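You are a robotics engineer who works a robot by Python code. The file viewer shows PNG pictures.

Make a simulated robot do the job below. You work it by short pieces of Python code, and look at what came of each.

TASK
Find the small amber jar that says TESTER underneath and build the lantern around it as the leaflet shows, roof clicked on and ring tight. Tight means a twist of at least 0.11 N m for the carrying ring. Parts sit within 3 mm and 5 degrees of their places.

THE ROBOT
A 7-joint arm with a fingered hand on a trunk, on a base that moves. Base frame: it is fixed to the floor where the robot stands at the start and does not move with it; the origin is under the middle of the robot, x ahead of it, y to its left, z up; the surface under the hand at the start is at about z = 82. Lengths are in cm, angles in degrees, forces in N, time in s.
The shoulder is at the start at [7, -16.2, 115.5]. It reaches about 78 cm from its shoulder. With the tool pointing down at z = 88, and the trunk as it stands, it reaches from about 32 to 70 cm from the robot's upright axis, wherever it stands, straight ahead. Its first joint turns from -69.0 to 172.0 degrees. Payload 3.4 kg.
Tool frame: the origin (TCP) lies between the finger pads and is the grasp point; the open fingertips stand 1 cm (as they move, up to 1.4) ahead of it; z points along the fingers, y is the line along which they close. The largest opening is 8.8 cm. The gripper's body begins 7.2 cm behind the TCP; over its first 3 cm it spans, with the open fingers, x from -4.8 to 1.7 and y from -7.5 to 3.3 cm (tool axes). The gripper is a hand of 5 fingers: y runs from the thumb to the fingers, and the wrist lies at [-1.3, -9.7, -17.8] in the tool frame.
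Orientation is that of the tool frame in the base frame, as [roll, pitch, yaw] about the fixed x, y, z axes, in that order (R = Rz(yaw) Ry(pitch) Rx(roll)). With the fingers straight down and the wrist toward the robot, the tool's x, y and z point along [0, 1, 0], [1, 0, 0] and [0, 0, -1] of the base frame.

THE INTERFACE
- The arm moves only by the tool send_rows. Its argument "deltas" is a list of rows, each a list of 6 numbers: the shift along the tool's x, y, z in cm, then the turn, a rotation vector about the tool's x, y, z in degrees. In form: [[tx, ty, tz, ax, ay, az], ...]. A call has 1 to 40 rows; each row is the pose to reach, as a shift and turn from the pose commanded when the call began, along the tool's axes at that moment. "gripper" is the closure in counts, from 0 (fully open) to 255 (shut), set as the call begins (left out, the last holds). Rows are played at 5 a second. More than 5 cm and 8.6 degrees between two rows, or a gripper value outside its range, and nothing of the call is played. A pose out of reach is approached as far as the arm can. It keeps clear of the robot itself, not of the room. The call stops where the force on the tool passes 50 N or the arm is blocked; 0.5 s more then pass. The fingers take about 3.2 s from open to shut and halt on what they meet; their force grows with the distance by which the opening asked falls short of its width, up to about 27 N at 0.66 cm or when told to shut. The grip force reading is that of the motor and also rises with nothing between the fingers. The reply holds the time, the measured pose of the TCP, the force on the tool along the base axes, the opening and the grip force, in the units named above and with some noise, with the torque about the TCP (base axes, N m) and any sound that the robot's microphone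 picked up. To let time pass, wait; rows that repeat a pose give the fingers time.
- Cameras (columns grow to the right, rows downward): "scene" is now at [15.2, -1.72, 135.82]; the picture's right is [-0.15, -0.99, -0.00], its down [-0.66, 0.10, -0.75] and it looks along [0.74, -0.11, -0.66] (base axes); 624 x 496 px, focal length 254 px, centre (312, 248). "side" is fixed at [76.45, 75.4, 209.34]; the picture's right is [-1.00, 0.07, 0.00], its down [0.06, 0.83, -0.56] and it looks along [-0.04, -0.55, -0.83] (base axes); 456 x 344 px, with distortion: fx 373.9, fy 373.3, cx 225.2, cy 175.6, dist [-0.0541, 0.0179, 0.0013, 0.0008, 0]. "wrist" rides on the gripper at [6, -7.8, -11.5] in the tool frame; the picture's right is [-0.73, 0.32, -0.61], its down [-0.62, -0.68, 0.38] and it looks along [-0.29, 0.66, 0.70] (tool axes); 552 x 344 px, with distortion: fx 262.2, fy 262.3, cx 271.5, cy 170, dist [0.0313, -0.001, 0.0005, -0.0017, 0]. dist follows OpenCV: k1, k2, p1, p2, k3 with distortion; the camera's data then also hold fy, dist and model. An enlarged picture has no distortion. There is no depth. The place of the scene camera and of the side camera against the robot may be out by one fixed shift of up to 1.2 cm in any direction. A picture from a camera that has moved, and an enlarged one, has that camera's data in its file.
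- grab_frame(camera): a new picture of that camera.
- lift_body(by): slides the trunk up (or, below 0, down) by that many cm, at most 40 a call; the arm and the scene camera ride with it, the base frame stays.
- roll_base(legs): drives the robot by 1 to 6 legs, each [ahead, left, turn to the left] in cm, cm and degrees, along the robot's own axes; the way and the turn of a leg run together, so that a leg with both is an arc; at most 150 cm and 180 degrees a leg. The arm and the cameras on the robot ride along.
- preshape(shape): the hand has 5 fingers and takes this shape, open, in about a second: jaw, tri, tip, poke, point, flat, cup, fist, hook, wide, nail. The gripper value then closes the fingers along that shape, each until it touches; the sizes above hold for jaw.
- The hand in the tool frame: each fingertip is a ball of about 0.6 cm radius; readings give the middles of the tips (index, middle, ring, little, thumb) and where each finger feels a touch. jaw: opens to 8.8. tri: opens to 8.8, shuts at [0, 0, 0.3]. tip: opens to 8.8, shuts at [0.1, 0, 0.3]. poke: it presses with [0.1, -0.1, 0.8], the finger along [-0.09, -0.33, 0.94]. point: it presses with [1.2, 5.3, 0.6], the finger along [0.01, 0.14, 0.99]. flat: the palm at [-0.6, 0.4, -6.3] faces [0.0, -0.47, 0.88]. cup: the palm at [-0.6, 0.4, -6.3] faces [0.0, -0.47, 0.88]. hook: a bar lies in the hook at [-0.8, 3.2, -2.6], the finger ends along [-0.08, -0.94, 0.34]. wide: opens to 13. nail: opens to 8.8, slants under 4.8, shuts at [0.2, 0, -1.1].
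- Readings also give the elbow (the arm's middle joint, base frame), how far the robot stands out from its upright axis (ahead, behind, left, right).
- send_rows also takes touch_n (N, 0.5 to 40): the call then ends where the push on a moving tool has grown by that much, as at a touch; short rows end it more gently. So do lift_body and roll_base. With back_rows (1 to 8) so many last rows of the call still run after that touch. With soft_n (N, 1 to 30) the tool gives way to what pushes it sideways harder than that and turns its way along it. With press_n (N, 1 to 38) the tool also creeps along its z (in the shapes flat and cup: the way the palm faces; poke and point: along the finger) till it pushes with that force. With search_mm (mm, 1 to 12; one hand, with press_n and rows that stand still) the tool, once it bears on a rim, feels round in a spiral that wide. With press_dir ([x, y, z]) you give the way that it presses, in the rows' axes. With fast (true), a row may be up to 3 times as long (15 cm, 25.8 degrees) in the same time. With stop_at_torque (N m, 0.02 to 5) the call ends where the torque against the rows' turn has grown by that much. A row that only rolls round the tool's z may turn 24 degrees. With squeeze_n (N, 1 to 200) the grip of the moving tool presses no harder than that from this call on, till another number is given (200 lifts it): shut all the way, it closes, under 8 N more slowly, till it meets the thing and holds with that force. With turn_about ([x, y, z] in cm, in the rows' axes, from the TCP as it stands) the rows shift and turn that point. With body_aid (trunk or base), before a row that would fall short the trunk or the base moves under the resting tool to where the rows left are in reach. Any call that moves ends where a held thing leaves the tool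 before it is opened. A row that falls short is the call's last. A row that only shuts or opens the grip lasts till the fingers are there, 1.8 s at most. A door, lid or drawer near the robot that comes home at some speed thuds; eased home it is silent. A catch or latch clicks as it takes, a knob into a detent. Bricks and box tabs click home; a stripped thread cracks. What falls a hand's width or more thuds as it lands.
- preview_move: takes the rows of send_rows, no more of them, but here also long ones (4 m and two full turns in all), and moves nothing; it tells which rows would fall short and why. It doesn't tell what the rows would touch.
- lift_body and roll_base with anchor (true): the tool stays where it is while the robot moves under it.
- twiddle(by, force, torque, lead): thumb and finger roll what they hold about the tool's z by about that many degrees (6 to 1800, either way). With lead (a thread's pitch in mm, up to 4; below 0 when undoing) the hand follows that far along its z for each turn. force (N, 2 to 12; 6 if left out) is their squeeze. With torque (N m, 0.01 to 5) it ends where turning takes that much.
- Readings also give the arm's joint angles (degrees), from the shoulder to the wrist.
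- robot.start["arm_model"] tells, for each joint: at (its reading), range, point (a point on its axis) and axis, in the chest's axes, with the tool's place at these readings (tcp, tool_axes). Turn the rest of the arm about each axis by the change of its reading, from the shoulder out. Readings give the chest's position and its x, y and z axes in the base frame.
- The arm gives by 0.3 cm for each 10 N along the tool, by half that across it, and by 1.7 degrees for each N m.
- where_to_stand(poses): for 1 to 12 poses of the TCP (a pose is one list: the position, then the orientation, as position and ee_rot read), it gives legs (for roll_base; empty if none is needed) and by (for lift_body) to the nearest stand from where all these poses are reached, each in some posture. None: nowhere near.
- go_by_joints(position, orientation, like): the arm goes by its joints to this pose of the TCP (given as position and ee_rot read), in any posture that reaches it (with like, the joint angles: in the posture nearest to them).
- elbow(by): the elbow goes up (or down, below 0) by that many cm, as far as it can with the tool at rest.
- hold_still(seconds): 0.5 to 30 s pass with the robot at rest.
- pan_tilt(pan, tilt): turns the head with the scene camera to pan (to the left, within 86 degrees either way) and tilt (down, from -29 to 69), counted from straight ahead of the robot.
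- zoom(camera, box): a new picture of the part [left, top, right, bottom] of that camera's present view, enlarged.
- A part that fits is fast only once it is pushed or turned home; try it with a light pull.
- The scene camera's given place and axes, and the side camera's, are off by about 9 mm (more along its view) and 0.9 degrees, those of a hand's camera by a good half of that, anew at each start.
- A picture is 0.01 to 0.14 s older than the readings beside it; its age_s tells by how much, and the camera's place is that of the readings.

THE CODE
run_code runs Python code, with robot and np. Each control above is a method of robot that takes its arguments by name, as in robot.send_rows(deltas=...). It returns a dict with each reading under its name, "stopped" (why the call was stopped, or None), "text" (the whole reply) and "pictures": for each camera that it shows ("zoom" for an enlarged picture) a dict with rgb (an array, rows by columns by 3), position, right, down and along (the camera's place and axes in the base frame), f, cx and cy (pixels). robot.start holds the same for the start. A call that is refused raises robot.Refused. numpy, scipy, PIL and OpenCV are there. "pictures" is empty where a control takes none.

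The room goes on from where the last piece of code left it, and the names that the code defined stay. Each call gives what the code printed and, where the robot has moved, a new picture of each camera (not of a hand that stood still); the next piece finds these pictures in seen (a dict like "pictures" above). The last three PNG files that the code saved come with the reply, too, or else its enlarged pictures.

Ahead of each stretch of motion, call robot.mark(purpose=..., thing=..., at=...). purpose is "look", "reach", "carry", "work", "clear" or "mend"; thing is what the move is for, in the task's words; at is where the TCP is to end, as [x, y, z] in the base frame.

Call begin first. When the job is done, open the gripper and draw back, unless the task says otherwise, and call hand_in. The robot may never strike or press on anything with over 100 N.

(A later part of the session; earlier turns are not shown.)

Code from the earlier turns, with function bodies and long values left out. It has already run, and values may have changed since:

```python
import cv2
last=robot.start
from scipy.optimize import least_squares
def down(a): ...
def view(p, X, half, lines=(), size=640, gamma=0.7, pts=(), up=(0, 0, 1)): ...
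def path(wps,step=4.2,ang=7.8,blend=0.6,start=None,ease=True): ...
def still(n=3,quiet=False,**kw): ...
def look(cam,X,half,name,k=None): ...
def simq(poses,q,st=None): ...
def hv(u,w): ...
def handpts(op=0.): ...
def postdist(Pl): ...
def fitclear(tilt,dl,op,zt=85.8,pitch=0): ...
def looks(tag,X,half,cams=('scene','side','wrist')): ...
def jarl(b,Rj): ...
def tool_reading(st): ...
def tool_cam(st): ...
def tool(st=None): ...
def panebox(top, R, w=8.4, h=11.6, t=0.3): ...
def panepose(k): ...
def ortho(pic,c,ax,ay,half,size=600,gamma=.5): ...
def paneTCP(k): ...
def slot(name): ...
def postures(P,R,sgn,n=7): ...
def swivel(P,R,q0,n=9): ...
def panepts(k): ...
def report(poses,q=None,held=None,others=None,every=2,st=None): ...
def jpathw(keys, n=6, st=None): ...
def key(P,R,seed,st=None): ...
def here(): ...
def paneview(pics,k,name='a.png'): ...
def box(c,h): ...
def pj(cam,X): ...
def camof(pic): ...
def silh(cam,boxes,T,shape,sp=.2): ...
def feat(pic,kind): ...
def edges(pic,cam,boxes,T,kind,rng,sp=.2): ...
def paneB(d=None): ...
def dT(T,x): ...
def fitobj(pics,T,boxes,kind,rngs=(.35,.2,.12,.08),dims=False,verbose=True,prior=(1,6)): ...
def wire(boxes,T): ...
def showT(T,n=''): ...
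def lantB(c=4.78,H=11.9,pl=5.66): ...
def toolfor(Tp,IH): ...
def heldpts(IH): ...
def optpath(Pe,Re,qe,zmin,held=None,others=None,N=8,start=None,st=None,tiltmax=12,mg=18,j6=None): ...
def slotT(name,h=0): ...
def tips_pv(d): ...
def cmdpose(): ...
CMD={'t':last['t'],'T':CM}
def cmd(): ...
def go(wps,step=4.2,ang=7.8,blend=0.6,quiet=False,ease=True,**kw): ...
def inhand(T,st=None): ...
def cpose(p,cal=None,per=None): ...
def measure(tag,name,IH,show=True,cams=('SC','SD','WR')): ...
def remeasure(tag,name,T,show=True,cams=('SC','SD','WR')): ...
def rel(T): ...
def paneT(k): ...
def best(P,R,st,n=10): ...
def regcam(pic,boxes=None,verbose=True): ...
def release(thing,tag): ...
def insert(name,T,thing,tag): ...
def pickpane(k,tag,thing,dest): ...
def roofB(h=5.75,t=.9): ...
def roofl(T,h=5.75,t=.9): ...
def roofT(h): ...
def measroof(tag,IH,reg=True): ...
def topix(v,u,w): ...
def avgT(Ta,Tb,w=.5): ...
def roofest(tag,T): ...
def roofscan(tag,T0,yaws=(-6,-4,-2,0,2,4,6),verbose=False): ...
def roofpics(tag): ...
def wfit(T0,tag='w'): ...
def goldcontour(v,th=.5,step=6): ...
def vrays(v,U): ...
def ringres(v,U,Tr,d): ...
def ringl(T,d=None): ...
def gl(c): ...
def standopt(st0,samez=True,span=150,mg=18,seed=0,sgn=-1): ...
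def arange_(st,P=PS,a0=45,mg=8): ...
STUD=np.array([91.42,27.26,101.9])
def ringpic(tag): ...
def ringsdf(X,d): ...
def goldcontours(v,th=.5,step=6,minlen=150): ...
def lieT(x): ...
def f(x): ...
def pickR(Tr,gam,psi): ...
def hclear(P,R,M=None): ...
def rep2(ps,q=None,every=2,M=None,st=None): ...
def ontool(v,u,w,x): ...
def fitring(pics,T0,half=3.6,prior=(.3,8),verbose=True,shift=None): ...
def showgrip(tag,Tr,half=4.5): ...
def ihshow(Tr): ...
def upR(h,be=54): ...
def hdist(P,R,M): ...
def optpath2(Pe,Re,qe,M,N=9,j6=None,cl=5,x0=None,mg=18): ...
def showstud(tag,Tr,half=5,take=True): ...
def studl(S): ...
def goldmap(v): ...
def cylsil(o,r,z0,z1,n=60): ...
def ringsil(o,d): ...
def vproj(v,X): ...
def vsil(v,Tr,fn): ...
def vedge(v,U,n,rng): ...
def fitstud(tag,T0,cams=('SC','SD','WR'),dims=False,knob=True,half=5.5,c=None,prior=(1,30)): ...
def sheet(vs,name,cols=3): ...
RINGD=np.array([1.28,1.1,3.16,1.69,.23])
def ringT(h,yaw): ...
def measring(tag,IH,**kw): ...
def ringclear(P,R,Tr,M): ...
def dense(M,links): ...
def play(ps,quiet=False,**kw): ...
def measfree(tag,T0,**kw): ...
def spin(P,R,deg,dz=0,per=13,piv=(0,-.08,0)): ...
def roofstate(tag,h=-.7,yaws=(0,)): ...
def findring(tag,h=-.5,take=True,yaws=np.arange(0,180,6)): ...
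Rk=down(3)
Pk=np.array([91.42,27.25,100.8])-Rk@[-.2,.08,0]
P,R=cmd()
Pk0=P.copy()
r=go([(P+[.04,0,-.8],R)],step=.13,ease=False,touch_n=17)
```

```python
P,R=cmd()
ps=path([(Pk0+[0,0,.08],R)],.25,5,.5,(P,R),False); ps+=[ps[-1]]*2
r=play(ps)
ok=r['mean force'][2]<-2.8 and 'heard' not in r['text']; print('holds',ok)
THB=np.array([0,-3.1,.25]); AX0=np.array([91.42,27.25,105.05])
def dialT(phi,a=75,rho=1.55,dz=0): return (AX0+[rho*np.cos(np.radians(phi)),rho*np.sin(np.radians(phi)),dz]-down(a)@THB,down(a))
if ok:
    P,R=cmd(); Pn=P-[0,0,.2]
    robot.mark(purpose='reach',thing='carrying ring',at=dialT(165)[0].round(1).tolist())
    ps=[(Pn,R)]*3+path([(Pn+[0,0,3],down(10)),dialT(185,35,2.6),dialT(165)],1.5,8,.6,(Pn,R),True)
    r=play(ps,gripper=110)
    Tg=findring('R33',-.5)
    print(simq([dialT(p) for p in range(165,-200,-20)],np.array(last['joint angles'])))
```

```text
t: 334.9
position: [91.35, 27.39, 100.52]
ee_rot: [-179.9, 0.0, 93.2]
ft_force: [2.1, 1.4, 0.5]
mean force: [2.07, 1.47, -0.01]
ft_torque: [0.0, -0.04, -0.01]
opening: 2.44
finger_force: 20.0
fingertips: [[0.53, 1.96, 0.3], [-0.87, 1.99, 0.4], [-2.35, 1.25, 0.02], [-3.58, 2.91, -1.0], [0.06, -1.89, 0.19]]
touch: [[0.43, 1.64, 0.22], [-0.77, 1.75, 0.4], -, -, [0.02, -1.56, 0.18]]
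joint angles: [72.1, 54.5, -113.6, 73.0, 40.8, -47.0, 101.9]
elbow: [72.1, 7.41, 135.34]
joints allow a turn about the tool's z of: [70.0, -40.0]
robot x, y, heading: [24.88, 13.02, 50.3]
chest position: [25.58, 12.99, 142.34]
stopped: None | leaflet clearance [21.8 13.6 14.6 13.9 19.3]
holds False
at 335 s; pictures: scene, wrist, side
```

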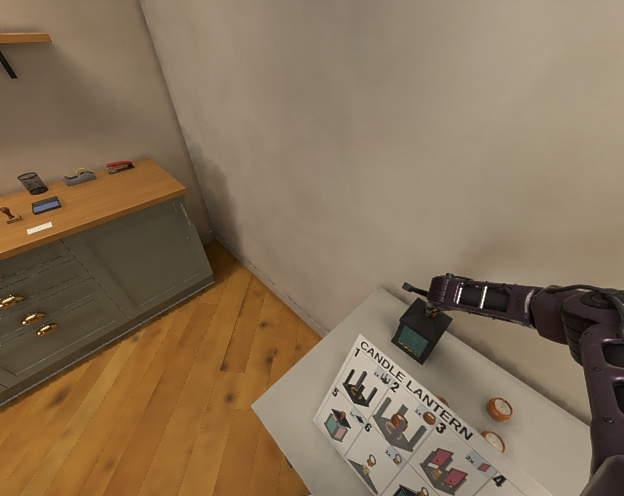

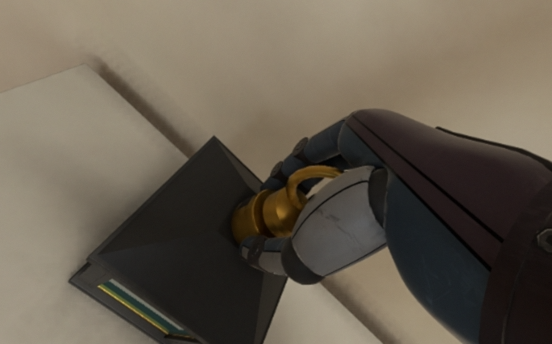

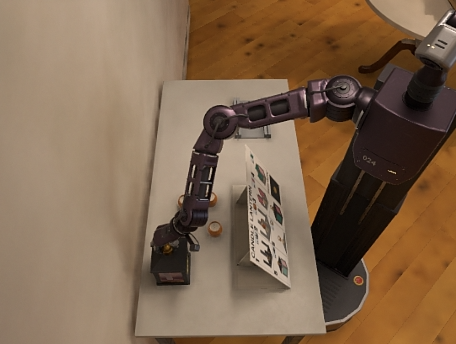

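```python
P,R=cmd()
ps=path([(P+[.1,.07,.3],R)],.2,5,.5,(P,R),False); ps+=[ps[-1]]*2
r=play(ps)
ok=r['mean force'][2]<-2.8 and 'heard' not in r['text']; print('holds',ok)
if ok:
    P,R=cmd(); Pn=P-[0,0,.2]
    robot.mark(purpose='reach',thing='carrying ring',at=dialT(165)[0].round(1).tolist())
    ps=[(Pn,R)]*3+path([(Pn+[0,0,3],down(10)),dialT(185,35,2.6),dialT(165)],1.5,8,.6,(Pn,R),True)
    r=play(ps,gripper=110)
    Tg=findring('R33',-.5)
    print(simq([dialT(p) for p in range(165,-200,-20)],np.array(last['joint angles'])))
```

```text
t: 335.8
position: [91.31, 27.34, 100.54]
ee_rot: [-179.7, 0.2, 93.0]
ft_force: [-1.8, 0.6, -5.9]
mean force: [-1.2, 0.98, -5.57]
ft_torque: [0.02, -0.02, -0.01]
opening: 2.36
finger_force: 20.3
fingertips: [[0.53, 1.96, 0.3], [-0.87, 1.99, 0.4], [-2.35, 1.25, 0.02], [-3.58, 2.91, -1.0], [0.02, -1.98, 0.17]]
touch: [[0.35, 1.55, 0.26], [-0.79, 1.54, 0.41], -, -, [0.03, -1.6, 0.18]]
joint angles: [72.2, 54.5, -113.6, 73.0, 41.1, -47.1, 101.6]
elbow: [72.33, 7.59, 135.16]
joints allow a turn about the tool's z of: [70.0, -40.0]
robot x, y, heading: [24.88, 13.02, 50.3]
chest position: [25.61, 12.97, 142.33]
stopped: None | leaflet clearance [21.9 13.7 14.7 13.9 19.3]
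holds True
t: 339.2
position: [90.71, 30.57, 105.28]
ee_rot: [179.9, -0.1, 164.9]
ft_force: [0.9, 0.2, -0.6]
ft_torque: [0.02, 0.0, -0.02]
opening: 4.96
finger_force: 0.1
fingertips: [[0.52, 3.15, 0.35], [-0.87, 3.09, 0.4], [-2.41, 3.07, 0.01], [-3.58, 3.3, -1.04], [-0.04, -3.24, 0.16]]
joint angles: [67.7, 59.4, -96.0, 59.0, 122.5, -31.6, -46.0]
elbow: [72.15, 5.13, 135.01]
joints allow a turn about the tool's z of: [0.0, -30.0]
robot x, y, heading: [24.88, 13.02, 50.3]
chest position: [25.46, 12.91, 142.22]
stopped: None | leaflet clearance [21.8 21.  21.7 16.3 21.8]
nut bottom - stud top [0.051, 0.006, -0.554] tilt [0.2 0. ] loop heading 93.7 | n [178, 27, 132] mad 0.008 off [ 0.08 -0.12  0.03 -0.05  0.02 -0.05] 
(array([ 67.32,  58.82, -95.54,  58.42, 122.51, -31.77, -46.2 ]), np.float64(16.2), 22, np.float64(0.0), 19)
at 339 s; pictures: scene, wrist, side, a.png
```

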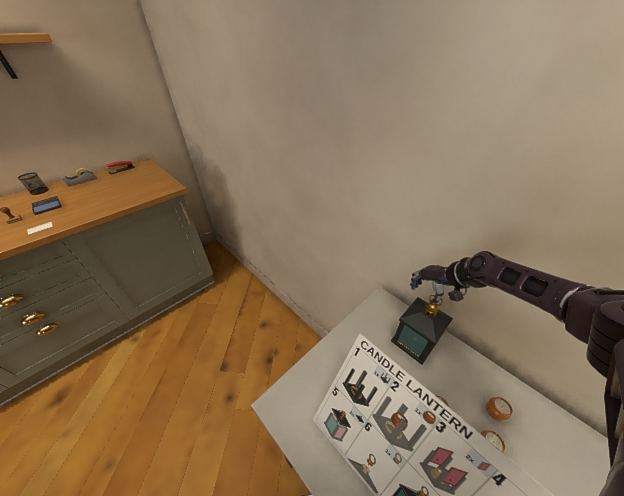

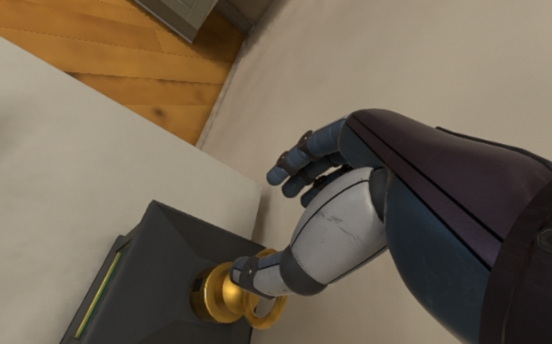

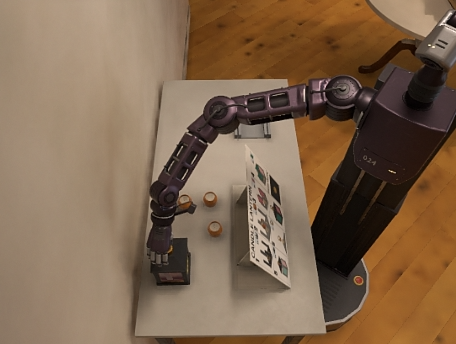

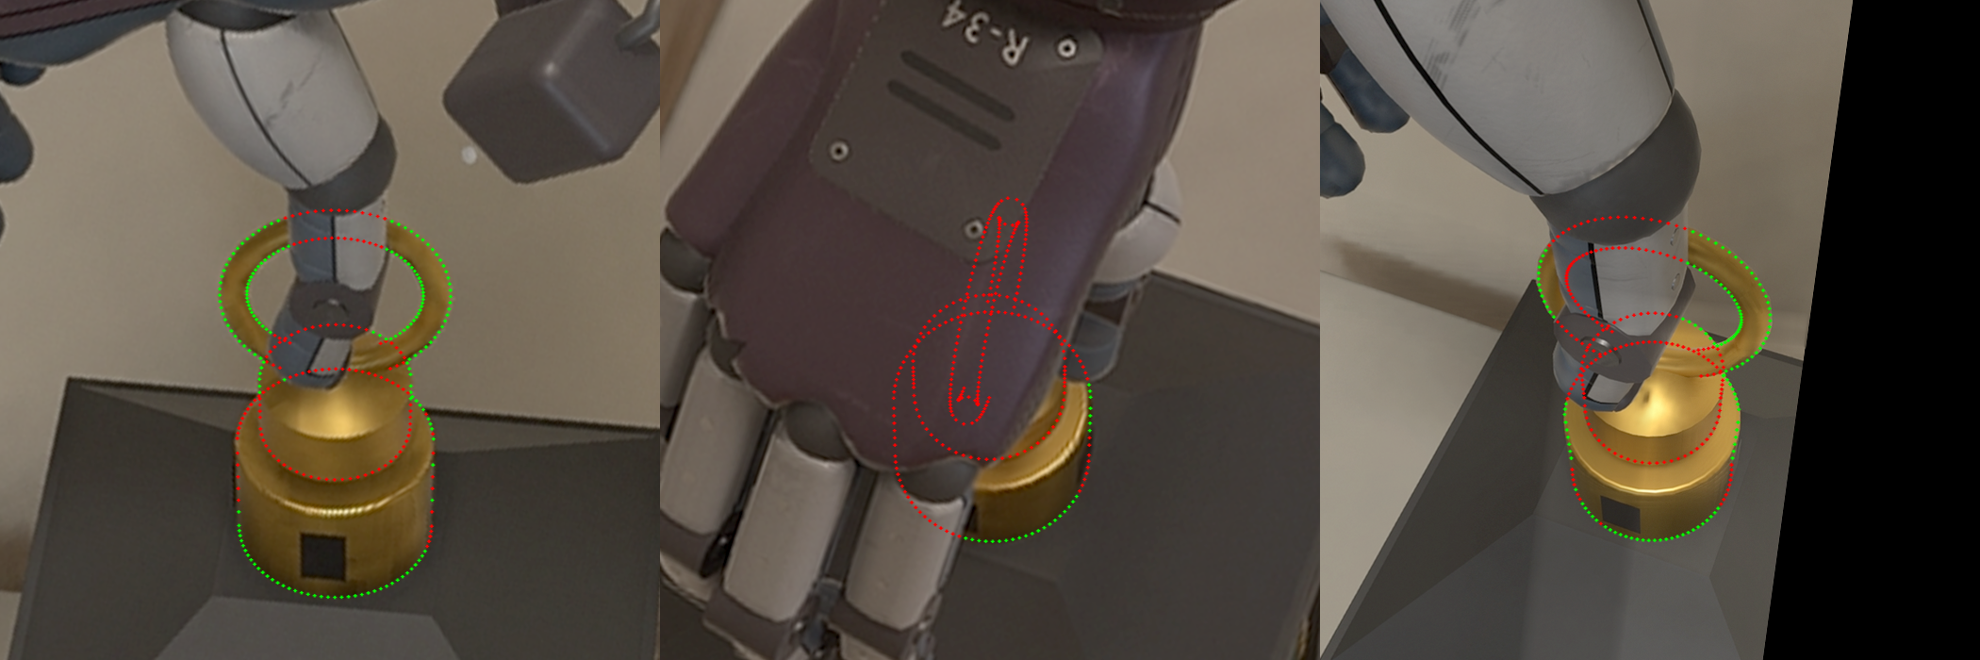

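```python
THB=np.array([0,-3.3,.25])
robot.mark(purpose='work',thing='carrying ring',at=dialT(-235,rho=1.65)[0].round(1).tolist())
ps=[dialT(p,rho=1.65) for p in np.r_[155,143,132,122,112,100,np.linspace(86,-236,22)]]
r=play(ps,touch_n=2.5)
def thumbphi():
    P,R=tool(); d=P+R@THB-AX0; return np.degrees(np.arctan2(d[1],d[0])).round(1),np.hypot(*d[:2]).round(2)
print(thumbphi()); Tg=findring('R34',-.65)
```

```text
t: 345.3
position: [91.22, 31.82, 105.32]
ee_rot: [180.0, -0.1, 164.9]
ft_force: [-1.5, -0.5, 0.5]
ft_torque: [-0.02, 0.03, -0.01]
opening: 5.07
finger_force: 0.0
fingertips: [[0.52, 3.15, 0.35], [-0.87, 3.09, 0.4], [-2.41, 3.07, 0.01], [-3.58, 3.3, -1.04], [0.12, -3.13, 0.28]]
touch: [-, -, -, -, [-0.38, -2.92, 0.34]]
joint angles: [68.3, 56.4, -96.0, 54.7, 123.9, -33.1, -47.3]
elbow: [72.01, 6.37, 134.66]
joints allow a turn about the tool's z of: [10.0, -20.0]
robot x, y, heading: [24.88, 13.02, 50.3]
chest position: [25.43, 13.08, 142.13]
stopped: None | leaflet clearance [21.4 20.9 22.1 16.7 22.2]
(np.float64(127.4), np.float64(1.74))
nut bottom - stud top [-0.384, -0.009, -0.197] tilt [ 9.4 -0.9] loop heading 168.4 | n [80, 32, 74] mad 0.011 off [ 0.08 -0.13  0.05 -0.06 -0.04 -0.09]
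at 345 s; pictures: scene, wrist, side, a.png
```

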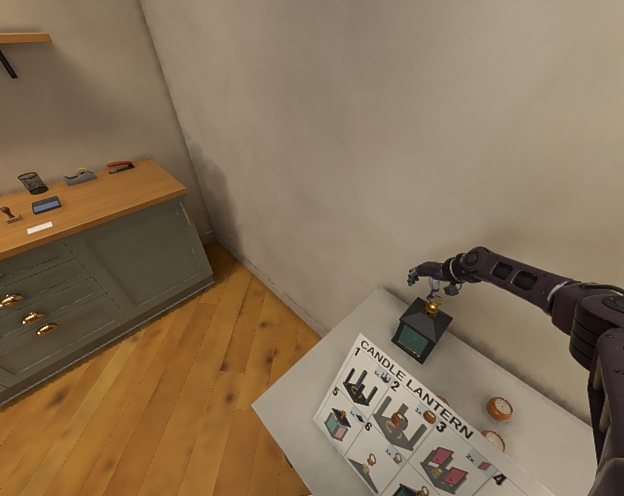

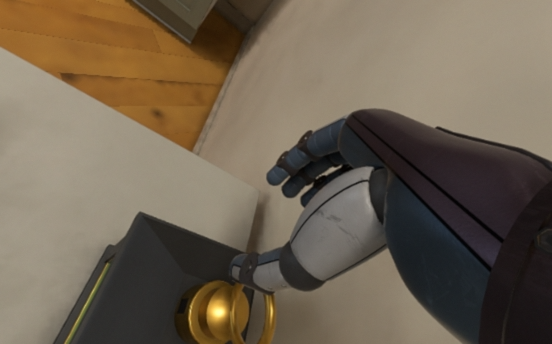

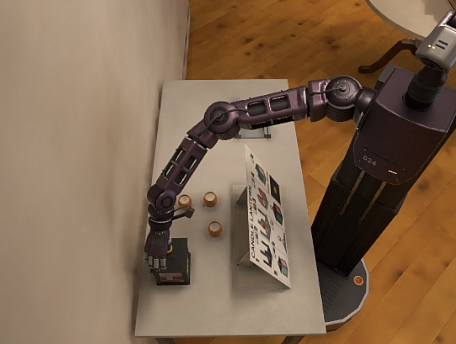

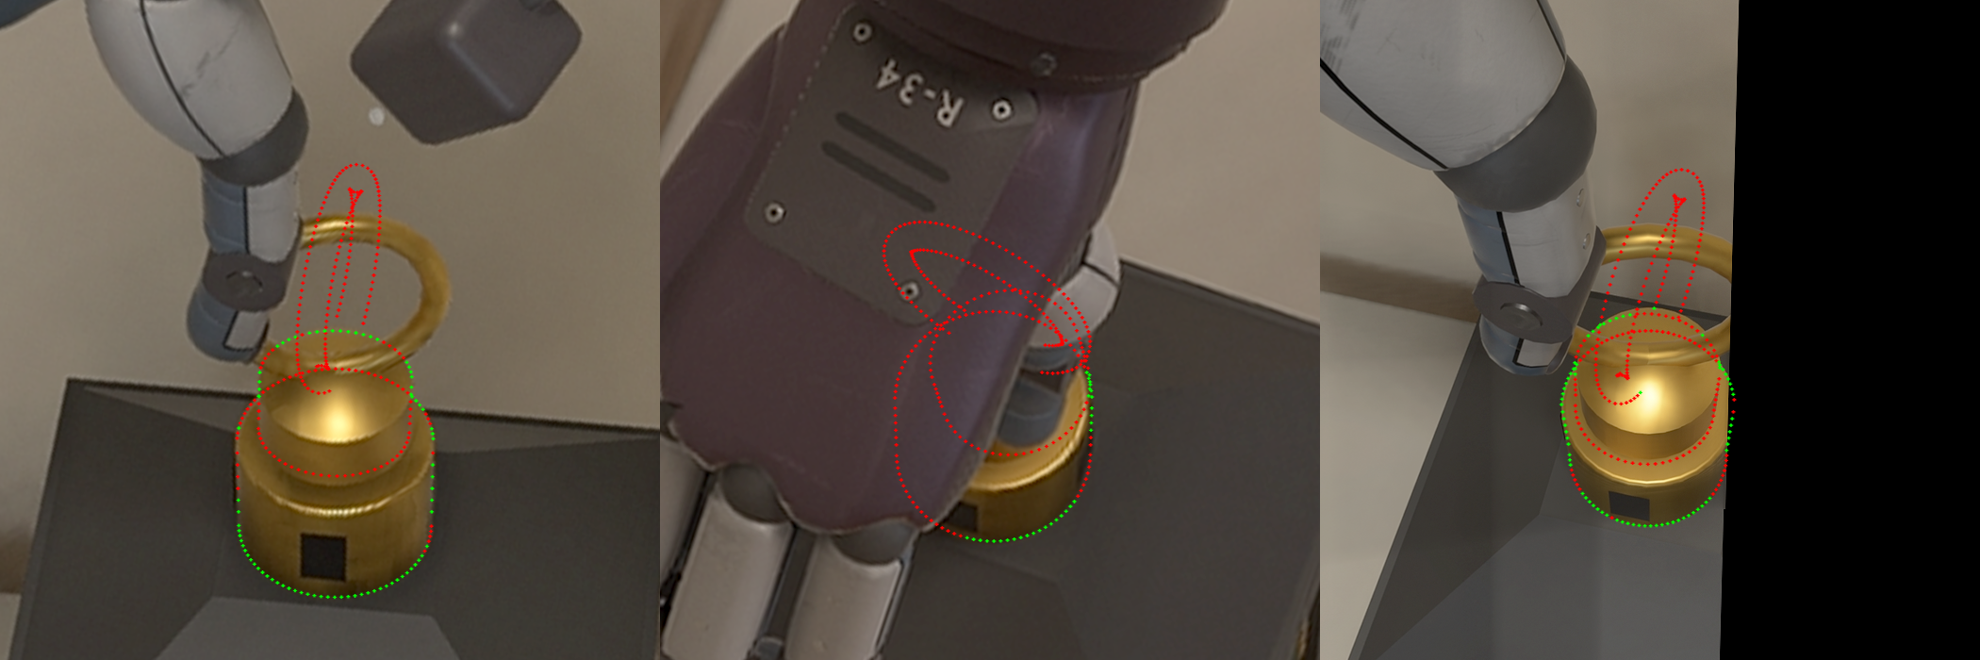

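```python
def ringh(tag,yaw,h0=-.6,take=True,show=True):
    if take: looks(tag,STUD+[0,0,1.5],8.5,('scene',)); look('wrist',STUD+[0,0,2.5],6.5,'WR'+tag,4)
    out=[]; ims=[]
    for k in('SC','WR'):
        v=view(k+tag,STUD+[0,0,1],4.5,size=800); sc=400/4.5; x=np.array([h0,yaw,0,0.])
        def sil(x):
            U,n=vsil(v,ringT(x[0],x[1]),lambda o:ringsil(o,RINGD)); U2,n2=vsil(v,(STUD,np.eye(3)),lambda o:cylsil(o,1.68,-3.1,-.95,90))
            return np.vstack([U,U2])+x[2:]*sc,np.vstack([n,n2])
        for rg in(.3,.2,.12,.08):
            U,n=sil(x); ok,E=vedge(v,U,n,rg*sc)
            x=least_squares(lambda x:np.r_[((sil(x)[0]-E)*n).sum(1)[ok]/sc,1e-3*(x[1]-yaw)],x,loss='soft_l1',f_scale=.02).x
        out.append(x); im=v['rgb'].copy()
        for p,o in zip(sil(x)[0],ok): cv2.circle(im,(int(p[0]*16),int(p[1]*16)),16,(0,255,0) if o else (255,0,0),-1,cv2.LINE_AA,4)
        ims.append({'rgb':im})
    print(tag,[o.round(3).tolist() for o in out])
    if show: sheet(ims,'a.png',2)
    return out[0]
ringh('R22',8,take=False,show=False); ringh('R33',94,take=False,show=False); ringh('R34',95,take=False)
sheet([view(k+t,STUD-[0,0,.8],2.2,size=480,gamma=.6) for k in('SC','WR') for t in('R22','R33','R34')],'b.png',3)
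```

```text
R22 [[-0.507, 5.516, 0.073, -0.141], [-0.464, 8.435, 0.054, 0.021]]
R33 [[-0.504, 93.353, 0.08, -0.127], [-0.431, 92.948, 0.029, -0.042]]
R34 [[-0.622, 101.555, 0.085, -0.134], [-0.512, 100.767, -0.037, -0.081]]
at 345 s; pictures: a.png, b.png
```

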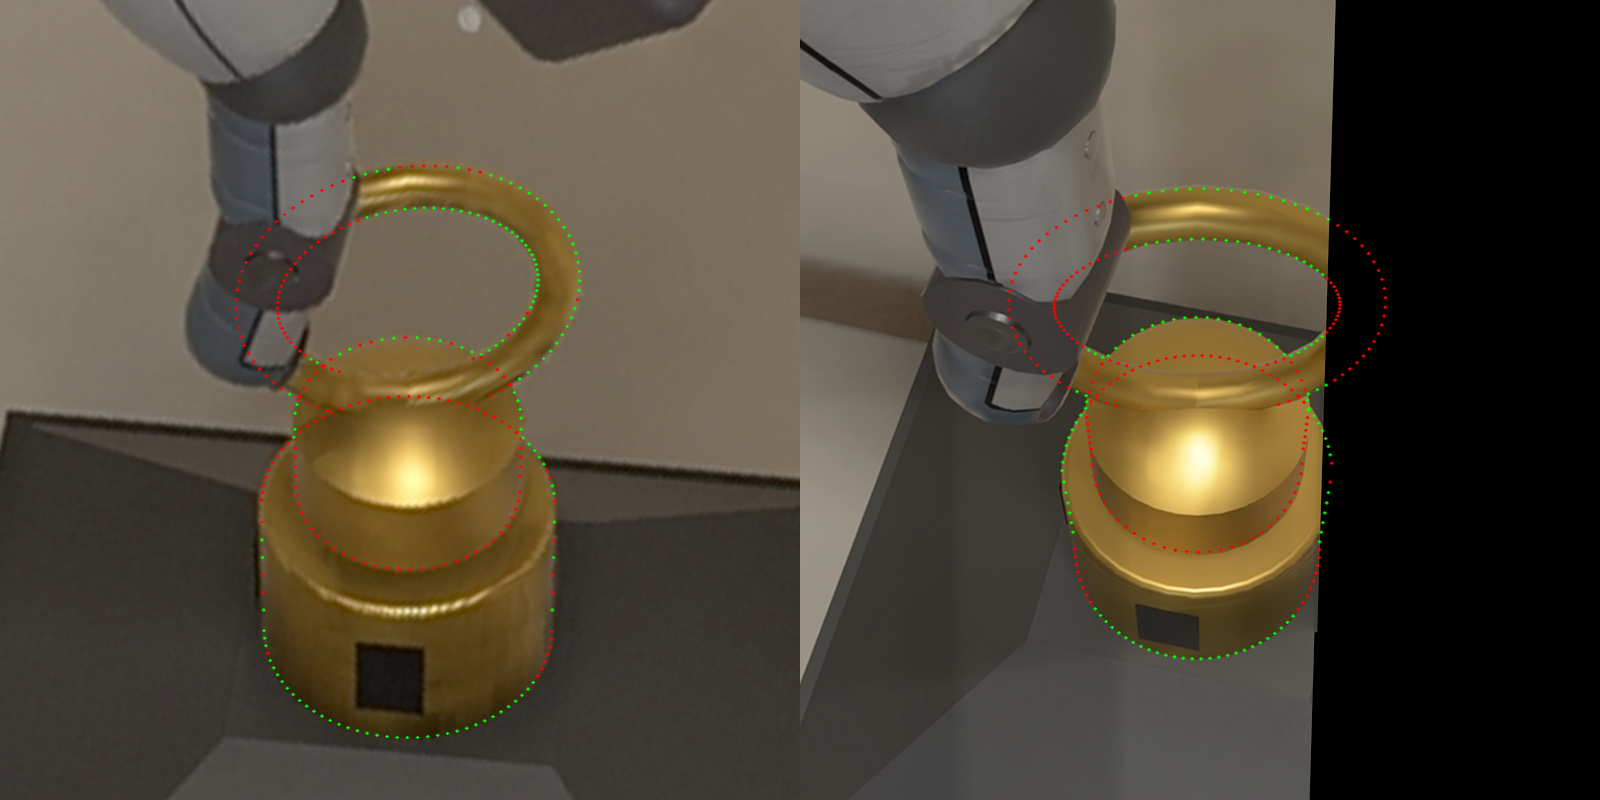

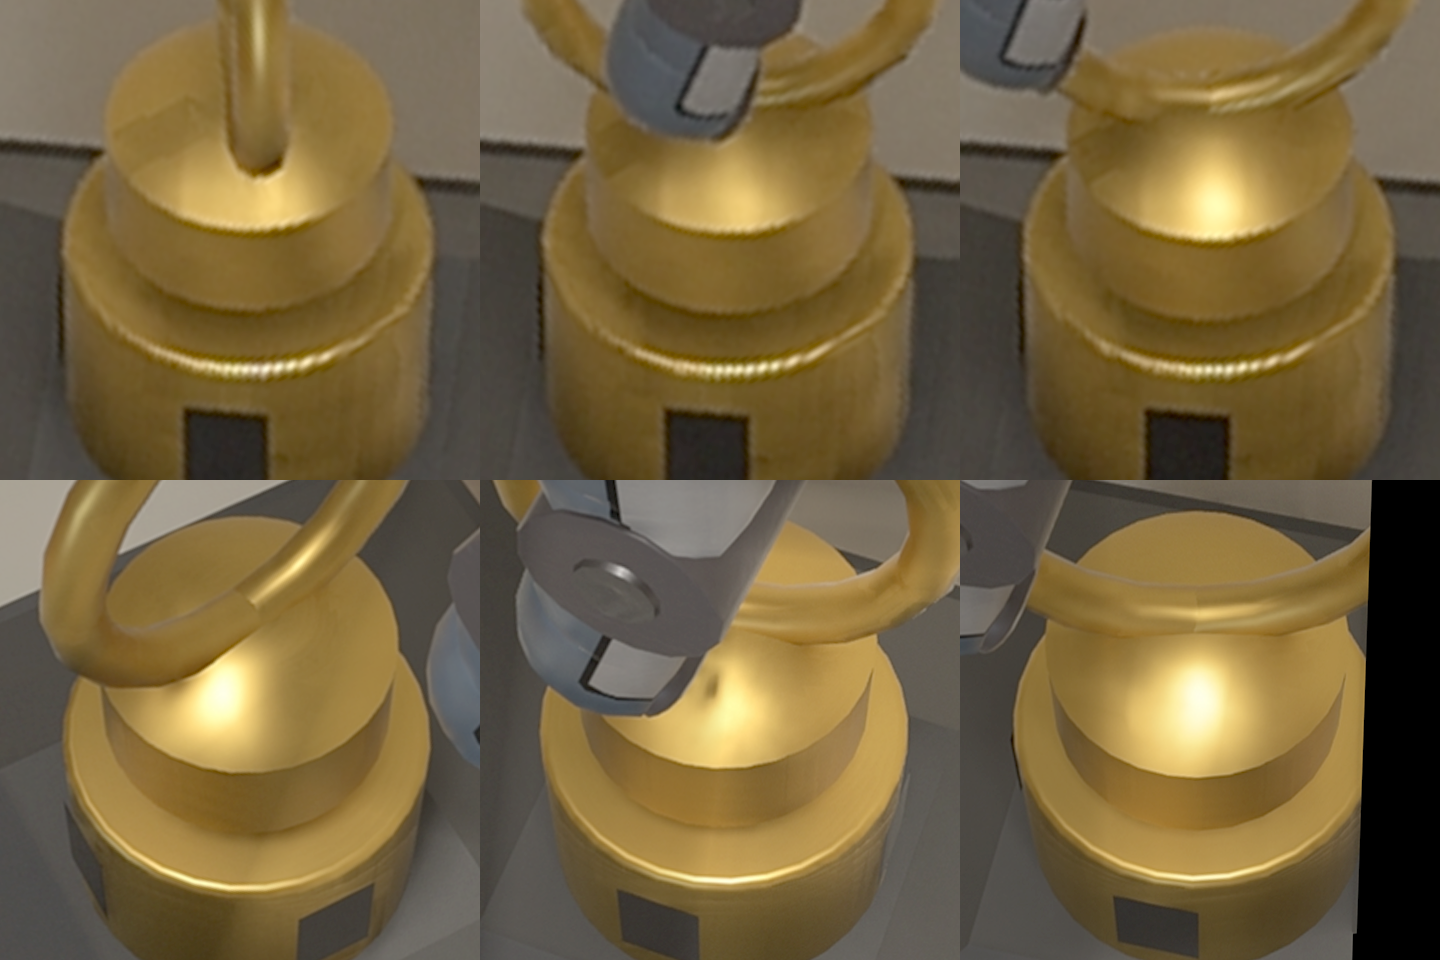

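```python
ph=np.r_[-246,np.linspace(-262,-956,39)]
ps=[dialT(p,rho=1.65,dz=-.05+(p+236)/3600) for p in ph]
r=play(ps,touch_n=2.5)
print(thumbphi()); x=ringh('R35',thumbphi()[0]-27,-.8)
sheet([view(k+t,STUD-[0,0,.8],2.2,size=480,gamma=.6) for k in('SC','WR') for t in('R34','R35')],'b.png',4)
```

```text
t: 354.3
position: [91.31, 31.72, 105.08]
ee_rot: [180.0, -0.2, 164.8]
ft_force: [-2.7, -0.9, 0.4]
ft_torque: [0.01, -0.05, -0.07]
opening: 4.84
finger_force: 0.1
fingertips: [[0.52, 3.15, 0.35], [-0.87, 3.09, 0.4], [-2.41, 3.07, 0.01], [-3.58, 3.3, -1.04], [0.24, -3.0, 0.32]]
touch: [-, -, -, -, [-0.37, -3.09, 0.22]]
joint angles: [65.8, 56.1, -91.8, 53.9, 121.4, -34.1, -47.1]
elbow: [72.15, 6.45, 134.01]
joints allow a turn about the tool's z of: [10.0, -20.0]
robot x, y, heading: [24.88, 13.02, 50.3]
chest position: [25.26, 13.05, 142.41]
stopped: None | leaflet clearance [21.  20.5 21.9 16.5 22. ]
(np.float64(127.2), np.float64(1.61))
R35 [[-0.808, 102.987, 0.083, -0.134], [-0.786, 102.343, -0.028, 0.029]]
at 354 s; pictures: scene, wrist, side, a.png, b.png
```

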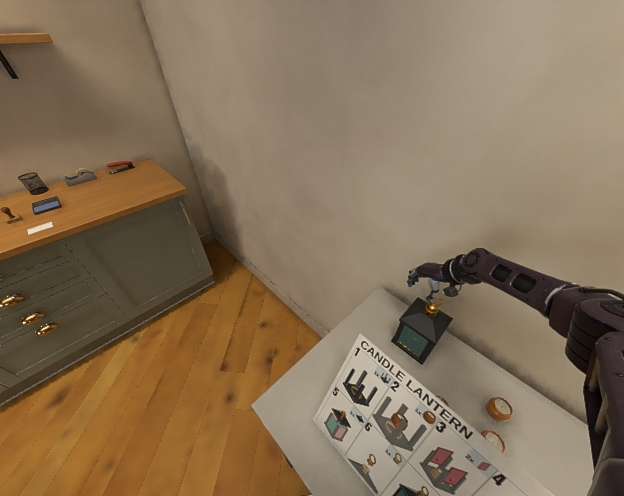

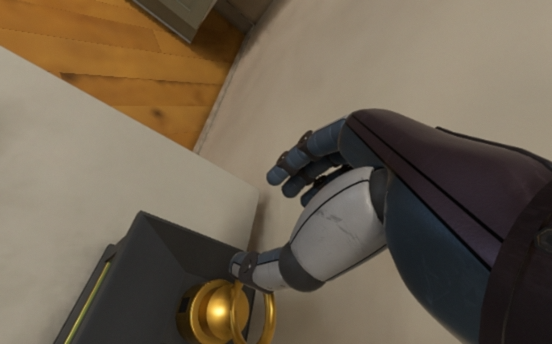

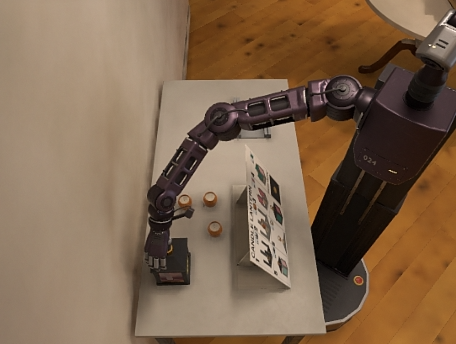

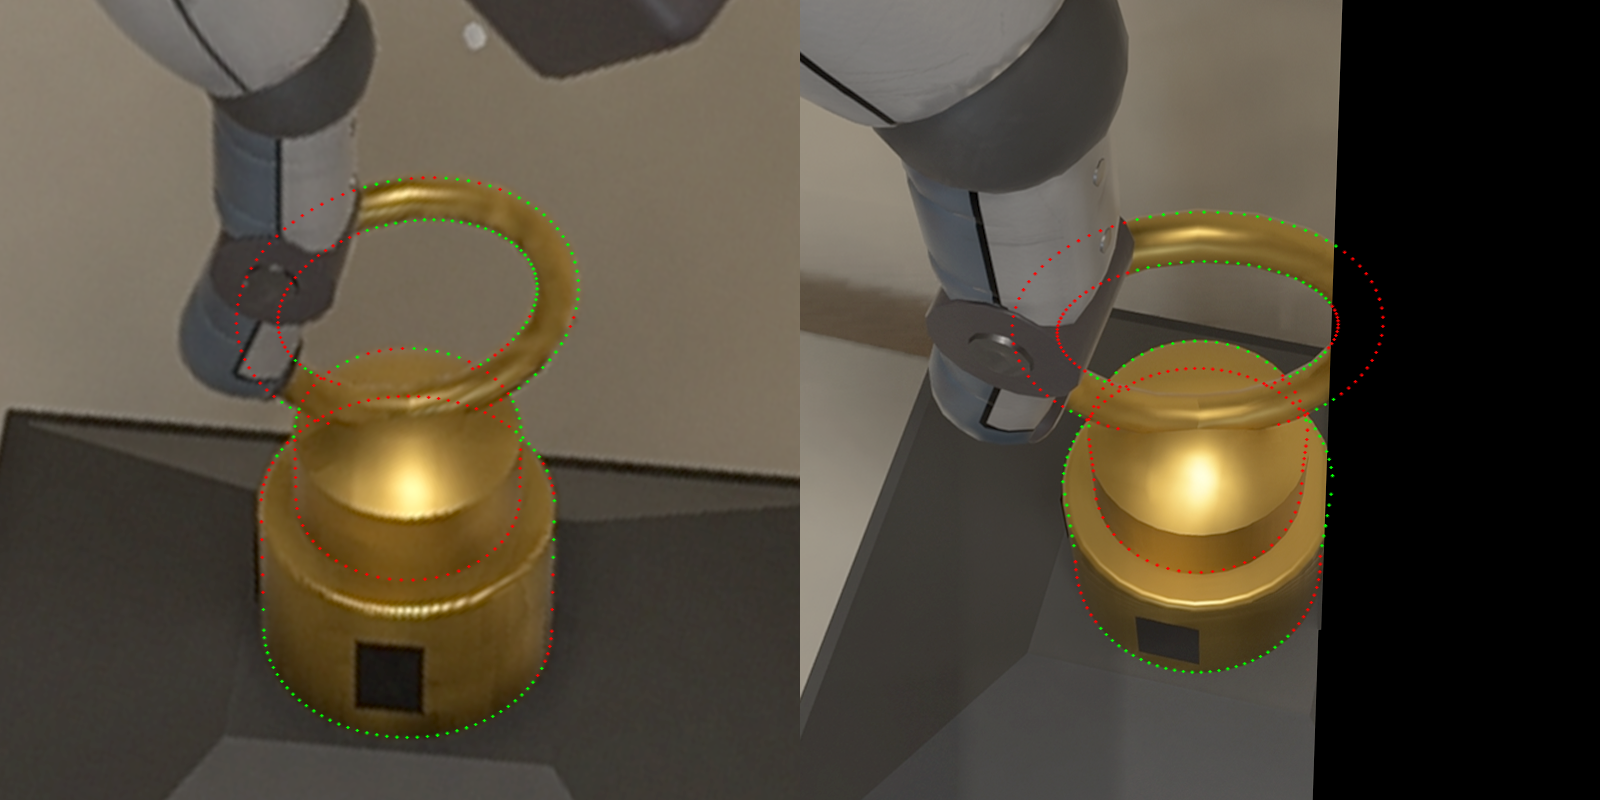

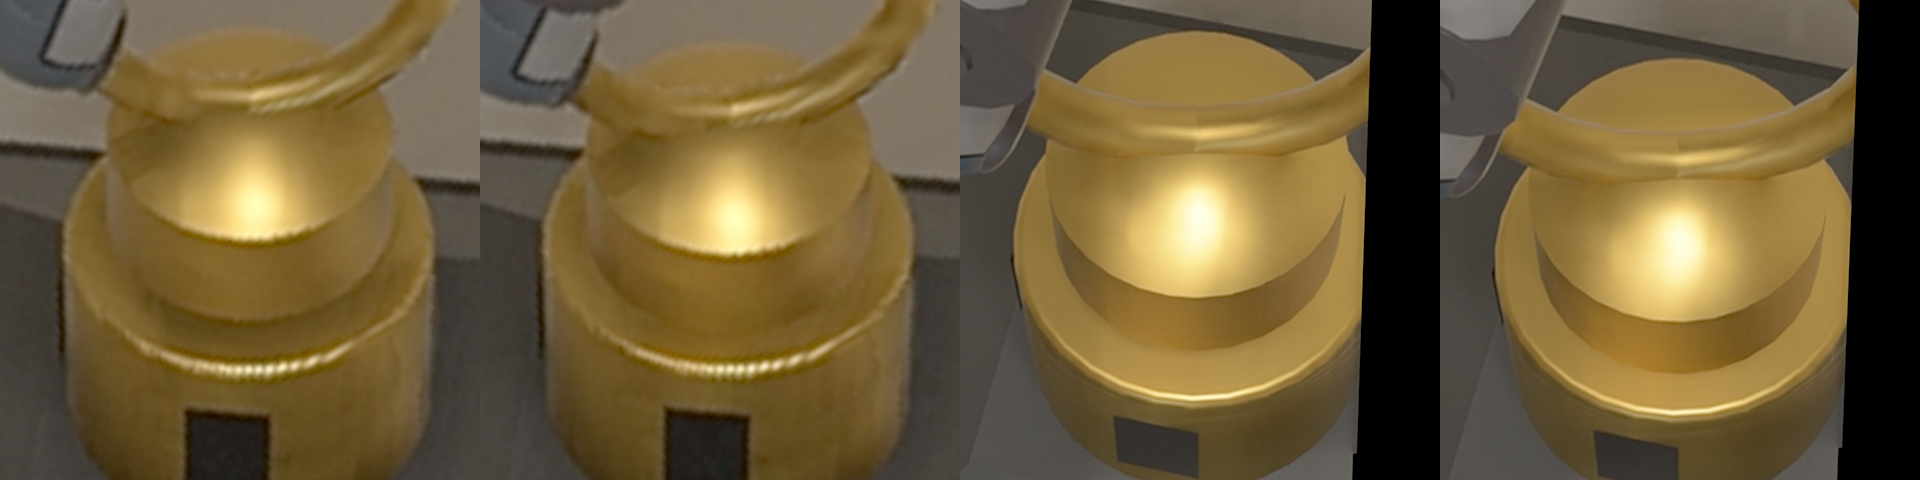

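```python
ps=[dialT(p,rho=1.68,dz=-.25) for p in(-961,-967,-973)]; ps+=[ps[-1]]*3
r=play(ps,touch_n=1.5)
print(thumbphi()); x=ringh('R36',thumbphi()[0]-27,-.8,show=False)
```

```text
t: 356.2
position: [91.71, 31.98, 105.11]
ee_rot: [180.0, -0.1, 164.8]
ft_force: [-1.7, -0.4, 0.2]
mean force: [-1.33, 0.85, -0.09]
ft_torque: [0.0, 0.01, -0.03]
opening: 5.38
finger_force: 0.0
fingertips: [[0.52, 3.15, 0.35], [-0.87, 3.09, 0.4], [-2.41, 3.07, 0.01], [-3.58, 3.3, -1.04], [-0.01, -3.34, 0.28]]
touch: [-, -, -, -, [-0.58, -3.27, 0.29]]
joint angles: [65.6, 55.0, -91.0, 51.5, 122.0, -35.1, -48.4]
elbow: [71.94, 7.01, 133.97]
joints allow a turn about the tool's z of: [10.0, -20.0]
robot x, y, heading: [24.88, 13.02, 50.3]
chest position: [25.27, 13.06, 142.42]
stopped: None | leaflet clearance [20.7 20.5 22.4 16.9 22.5]
(np.float64(110.4), np.float64(1.65))
R36 [[-0.806, 82.33, 0.078, -0.134], [-0.711, 81.776, -0.054, -0.043]]
at 356 s; pictures: scene, wrist, side, 1595_zoom.png, 1596_zoom.png, 1597_zoom.png
```

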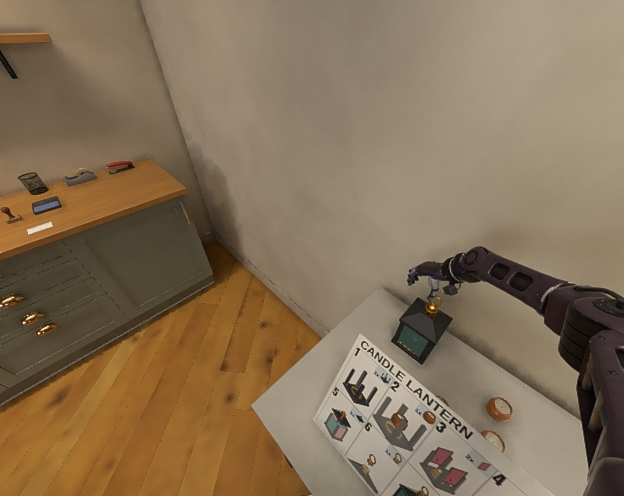

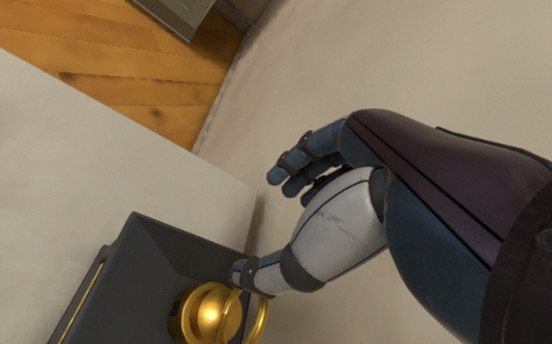

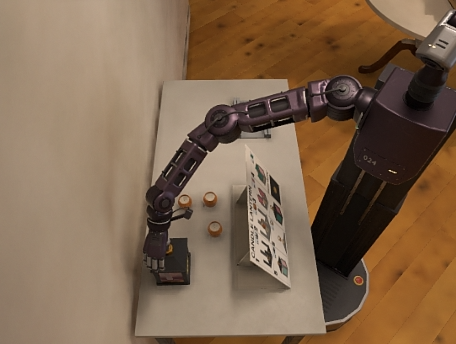

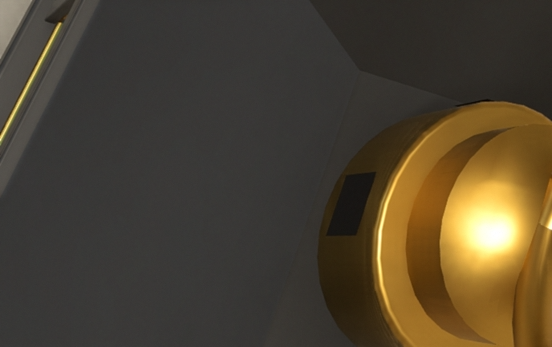

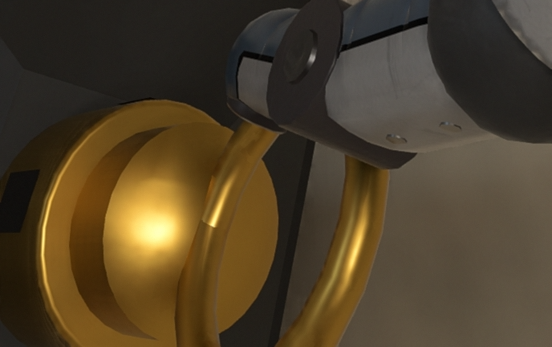

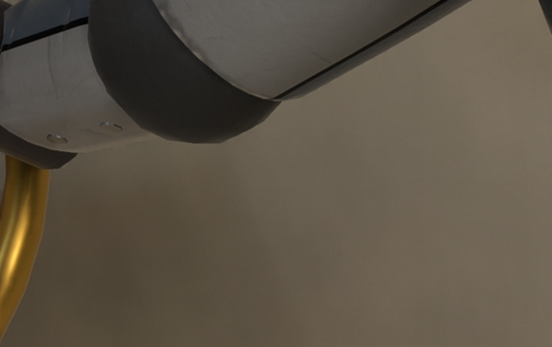

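```python
ps=[dialT(p,rho=1.68,dz=-.28) for p in -973-7.5*np.arange(1,41)]
r=play(ps,touch_n=2.0)
print(thumbphi()); x=ringh('R37',thumbphi()[0]-29,-.85)
```

```text
t: 360.4
position: [93.85, 29.92, 104.96]
ee_rot: [180.0, -0.1, 164.9]
ft_force: [1.3, 0.6, 0.7]
ft_torque: [-0.03, -0.01, 0.06]
opening: 5.14
finger_force: 0.1
fingertips: [[0.52, 3.15, 0.35], [-0.87, 3.09, 0.4], [-2.41, 3.07, 0.01], [-3.58, 3.3, -1.04], [0.01, -3.41, 0.15]]
touch: [-, -, -, -, [0.57, -3.97, -0.34]]
joint angles: [64.8, 53.4, -89.6, 41.9, 129.5, -40.0, -59.0]
elbow: [71.78, 7.78, 133.56]
joints allow a turn about the tool's z of: [10.0, -10.0]
robot x, y, heading: [24.88, 13.02, 50.3]
chest position: [25.41, 12.99, 142.3]
stopped in row 19: the force on the tool changed by as much as was asked; the commanded pose now lies on the row's line, as far along as the tool got
stopped: stopped in row 19: the force on the tool changed by as much as was asked; the commanded pose now lies on the row's line, as far along as the tool got | leaflet clearance [20.2 20.5 24.7 19.  24.9]
(np.float64(-18.2), np.float64(1.65))
R37 [[-0.875, -58.175, 0.098, -0.136], [-0.822, -58.811, -0.111, -0.014]]
at 360 s; pictures: scene, wrist, side, a.png
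```

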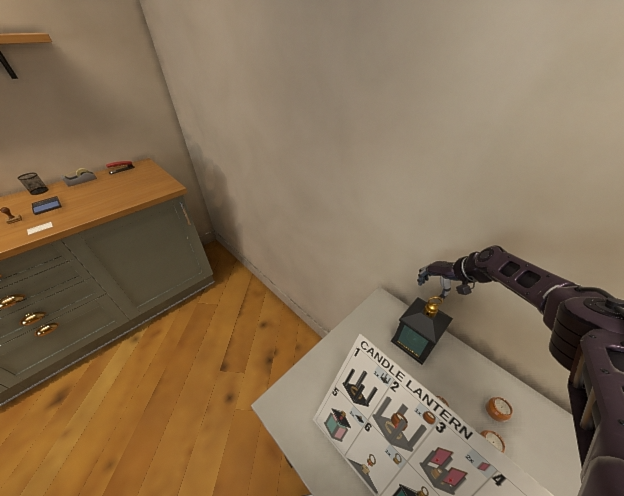

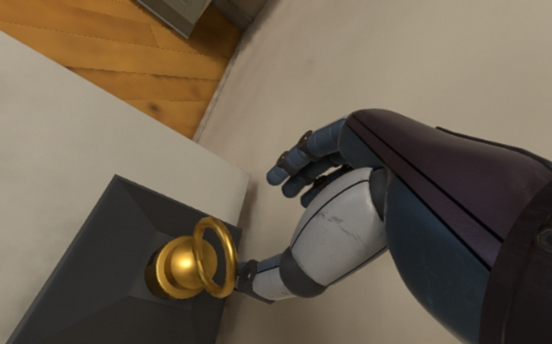

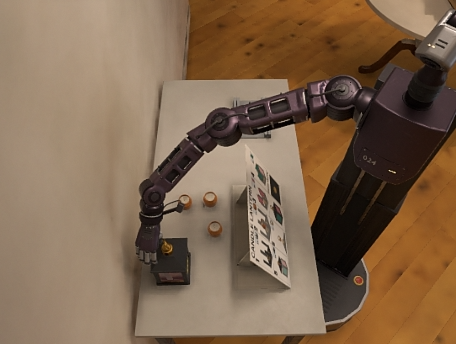

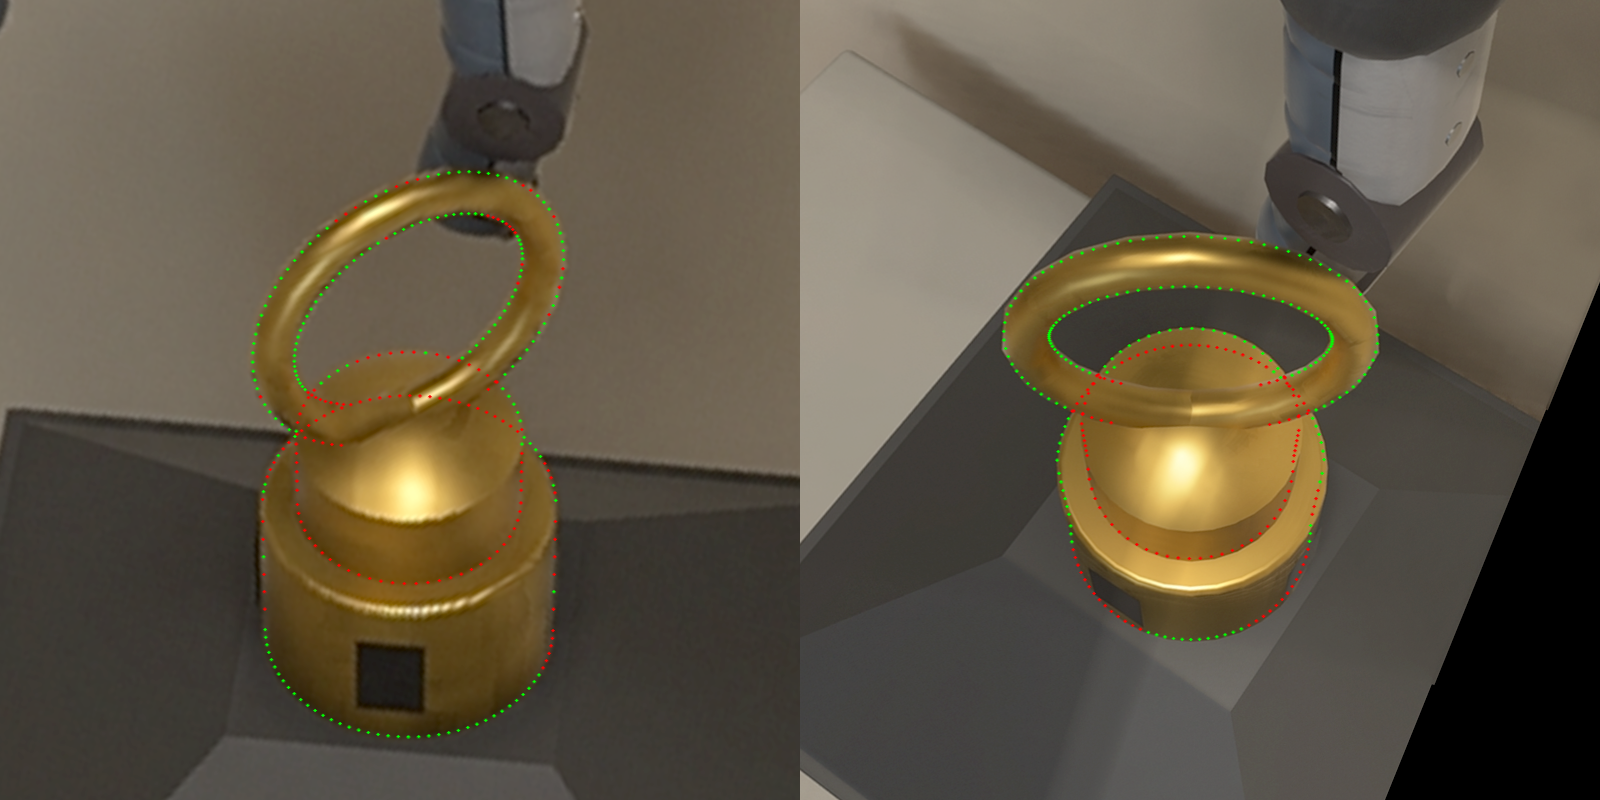

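```python
P,R=cmd(); d=P+R@THB-AX0; p0=np.degrees(np.arctan2(d[1],d[0])); print(p0)
ps=[dialT(p,rho=1.68,dz=-.28) for p in p0-6*np.arange(1,28)]
r=play(ps,touch_n=2.0)
print(thumbphi()); x=ringh('R38',thumbphi()[0]-35,-.88)
```

```text
-20.627076478410025
t: 364.2
position: [91.89, 28.85, 104.98]
ee_rot: [180.0, -0.1, 165.0]
ft_force: [2.2, -1.8, 0.0]
ft_torque: [-0.03, 0.01, 0.09]
opening: 5.03
finger_force: 0.1
fingertips: [[0.52, 3.15, 0.35], [-0.87, 3.09, 0.4], [-2.41, 3.07, 0.01], [-3.58, 3.3, -1.04], [0.0, -3.16, 0.14]]
touch: [-, -, -, -, [0.54, -3.11, 0.08]]
joint angles: [62.7, 59.6, -87.9, 54.9, 122.2, -35.4, -50.9]
elbow: [71.65, 4.29, 133.97]
joints allow a turn about the tool's z of: [10.0, -20.0]
robot x, y, heading: [24.88, 13.02, 50.3]
chest position: [25.44, 12.95, 142.35]
stopped in row 16: the force on the tool changed by as much as was asked; the commanded pose now lies on the row's line, as far along as the tool got
stopped: stopped in row 16: the force on the tool changed by as much as was asked; the commanded pose now lies on the row's line, as far along as the tool got | leaflet clearance [20.9 20.7 22.8 17.3 23. ]
(np.float64(-103.6), np.float64(1.63))
R38 [[-0.869, -133.607, 0.085, -0.127], [-0.802, -133.845, 0.061, -0.022]]
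at 364 s; pictures: scene, wrist, side, a.png
```

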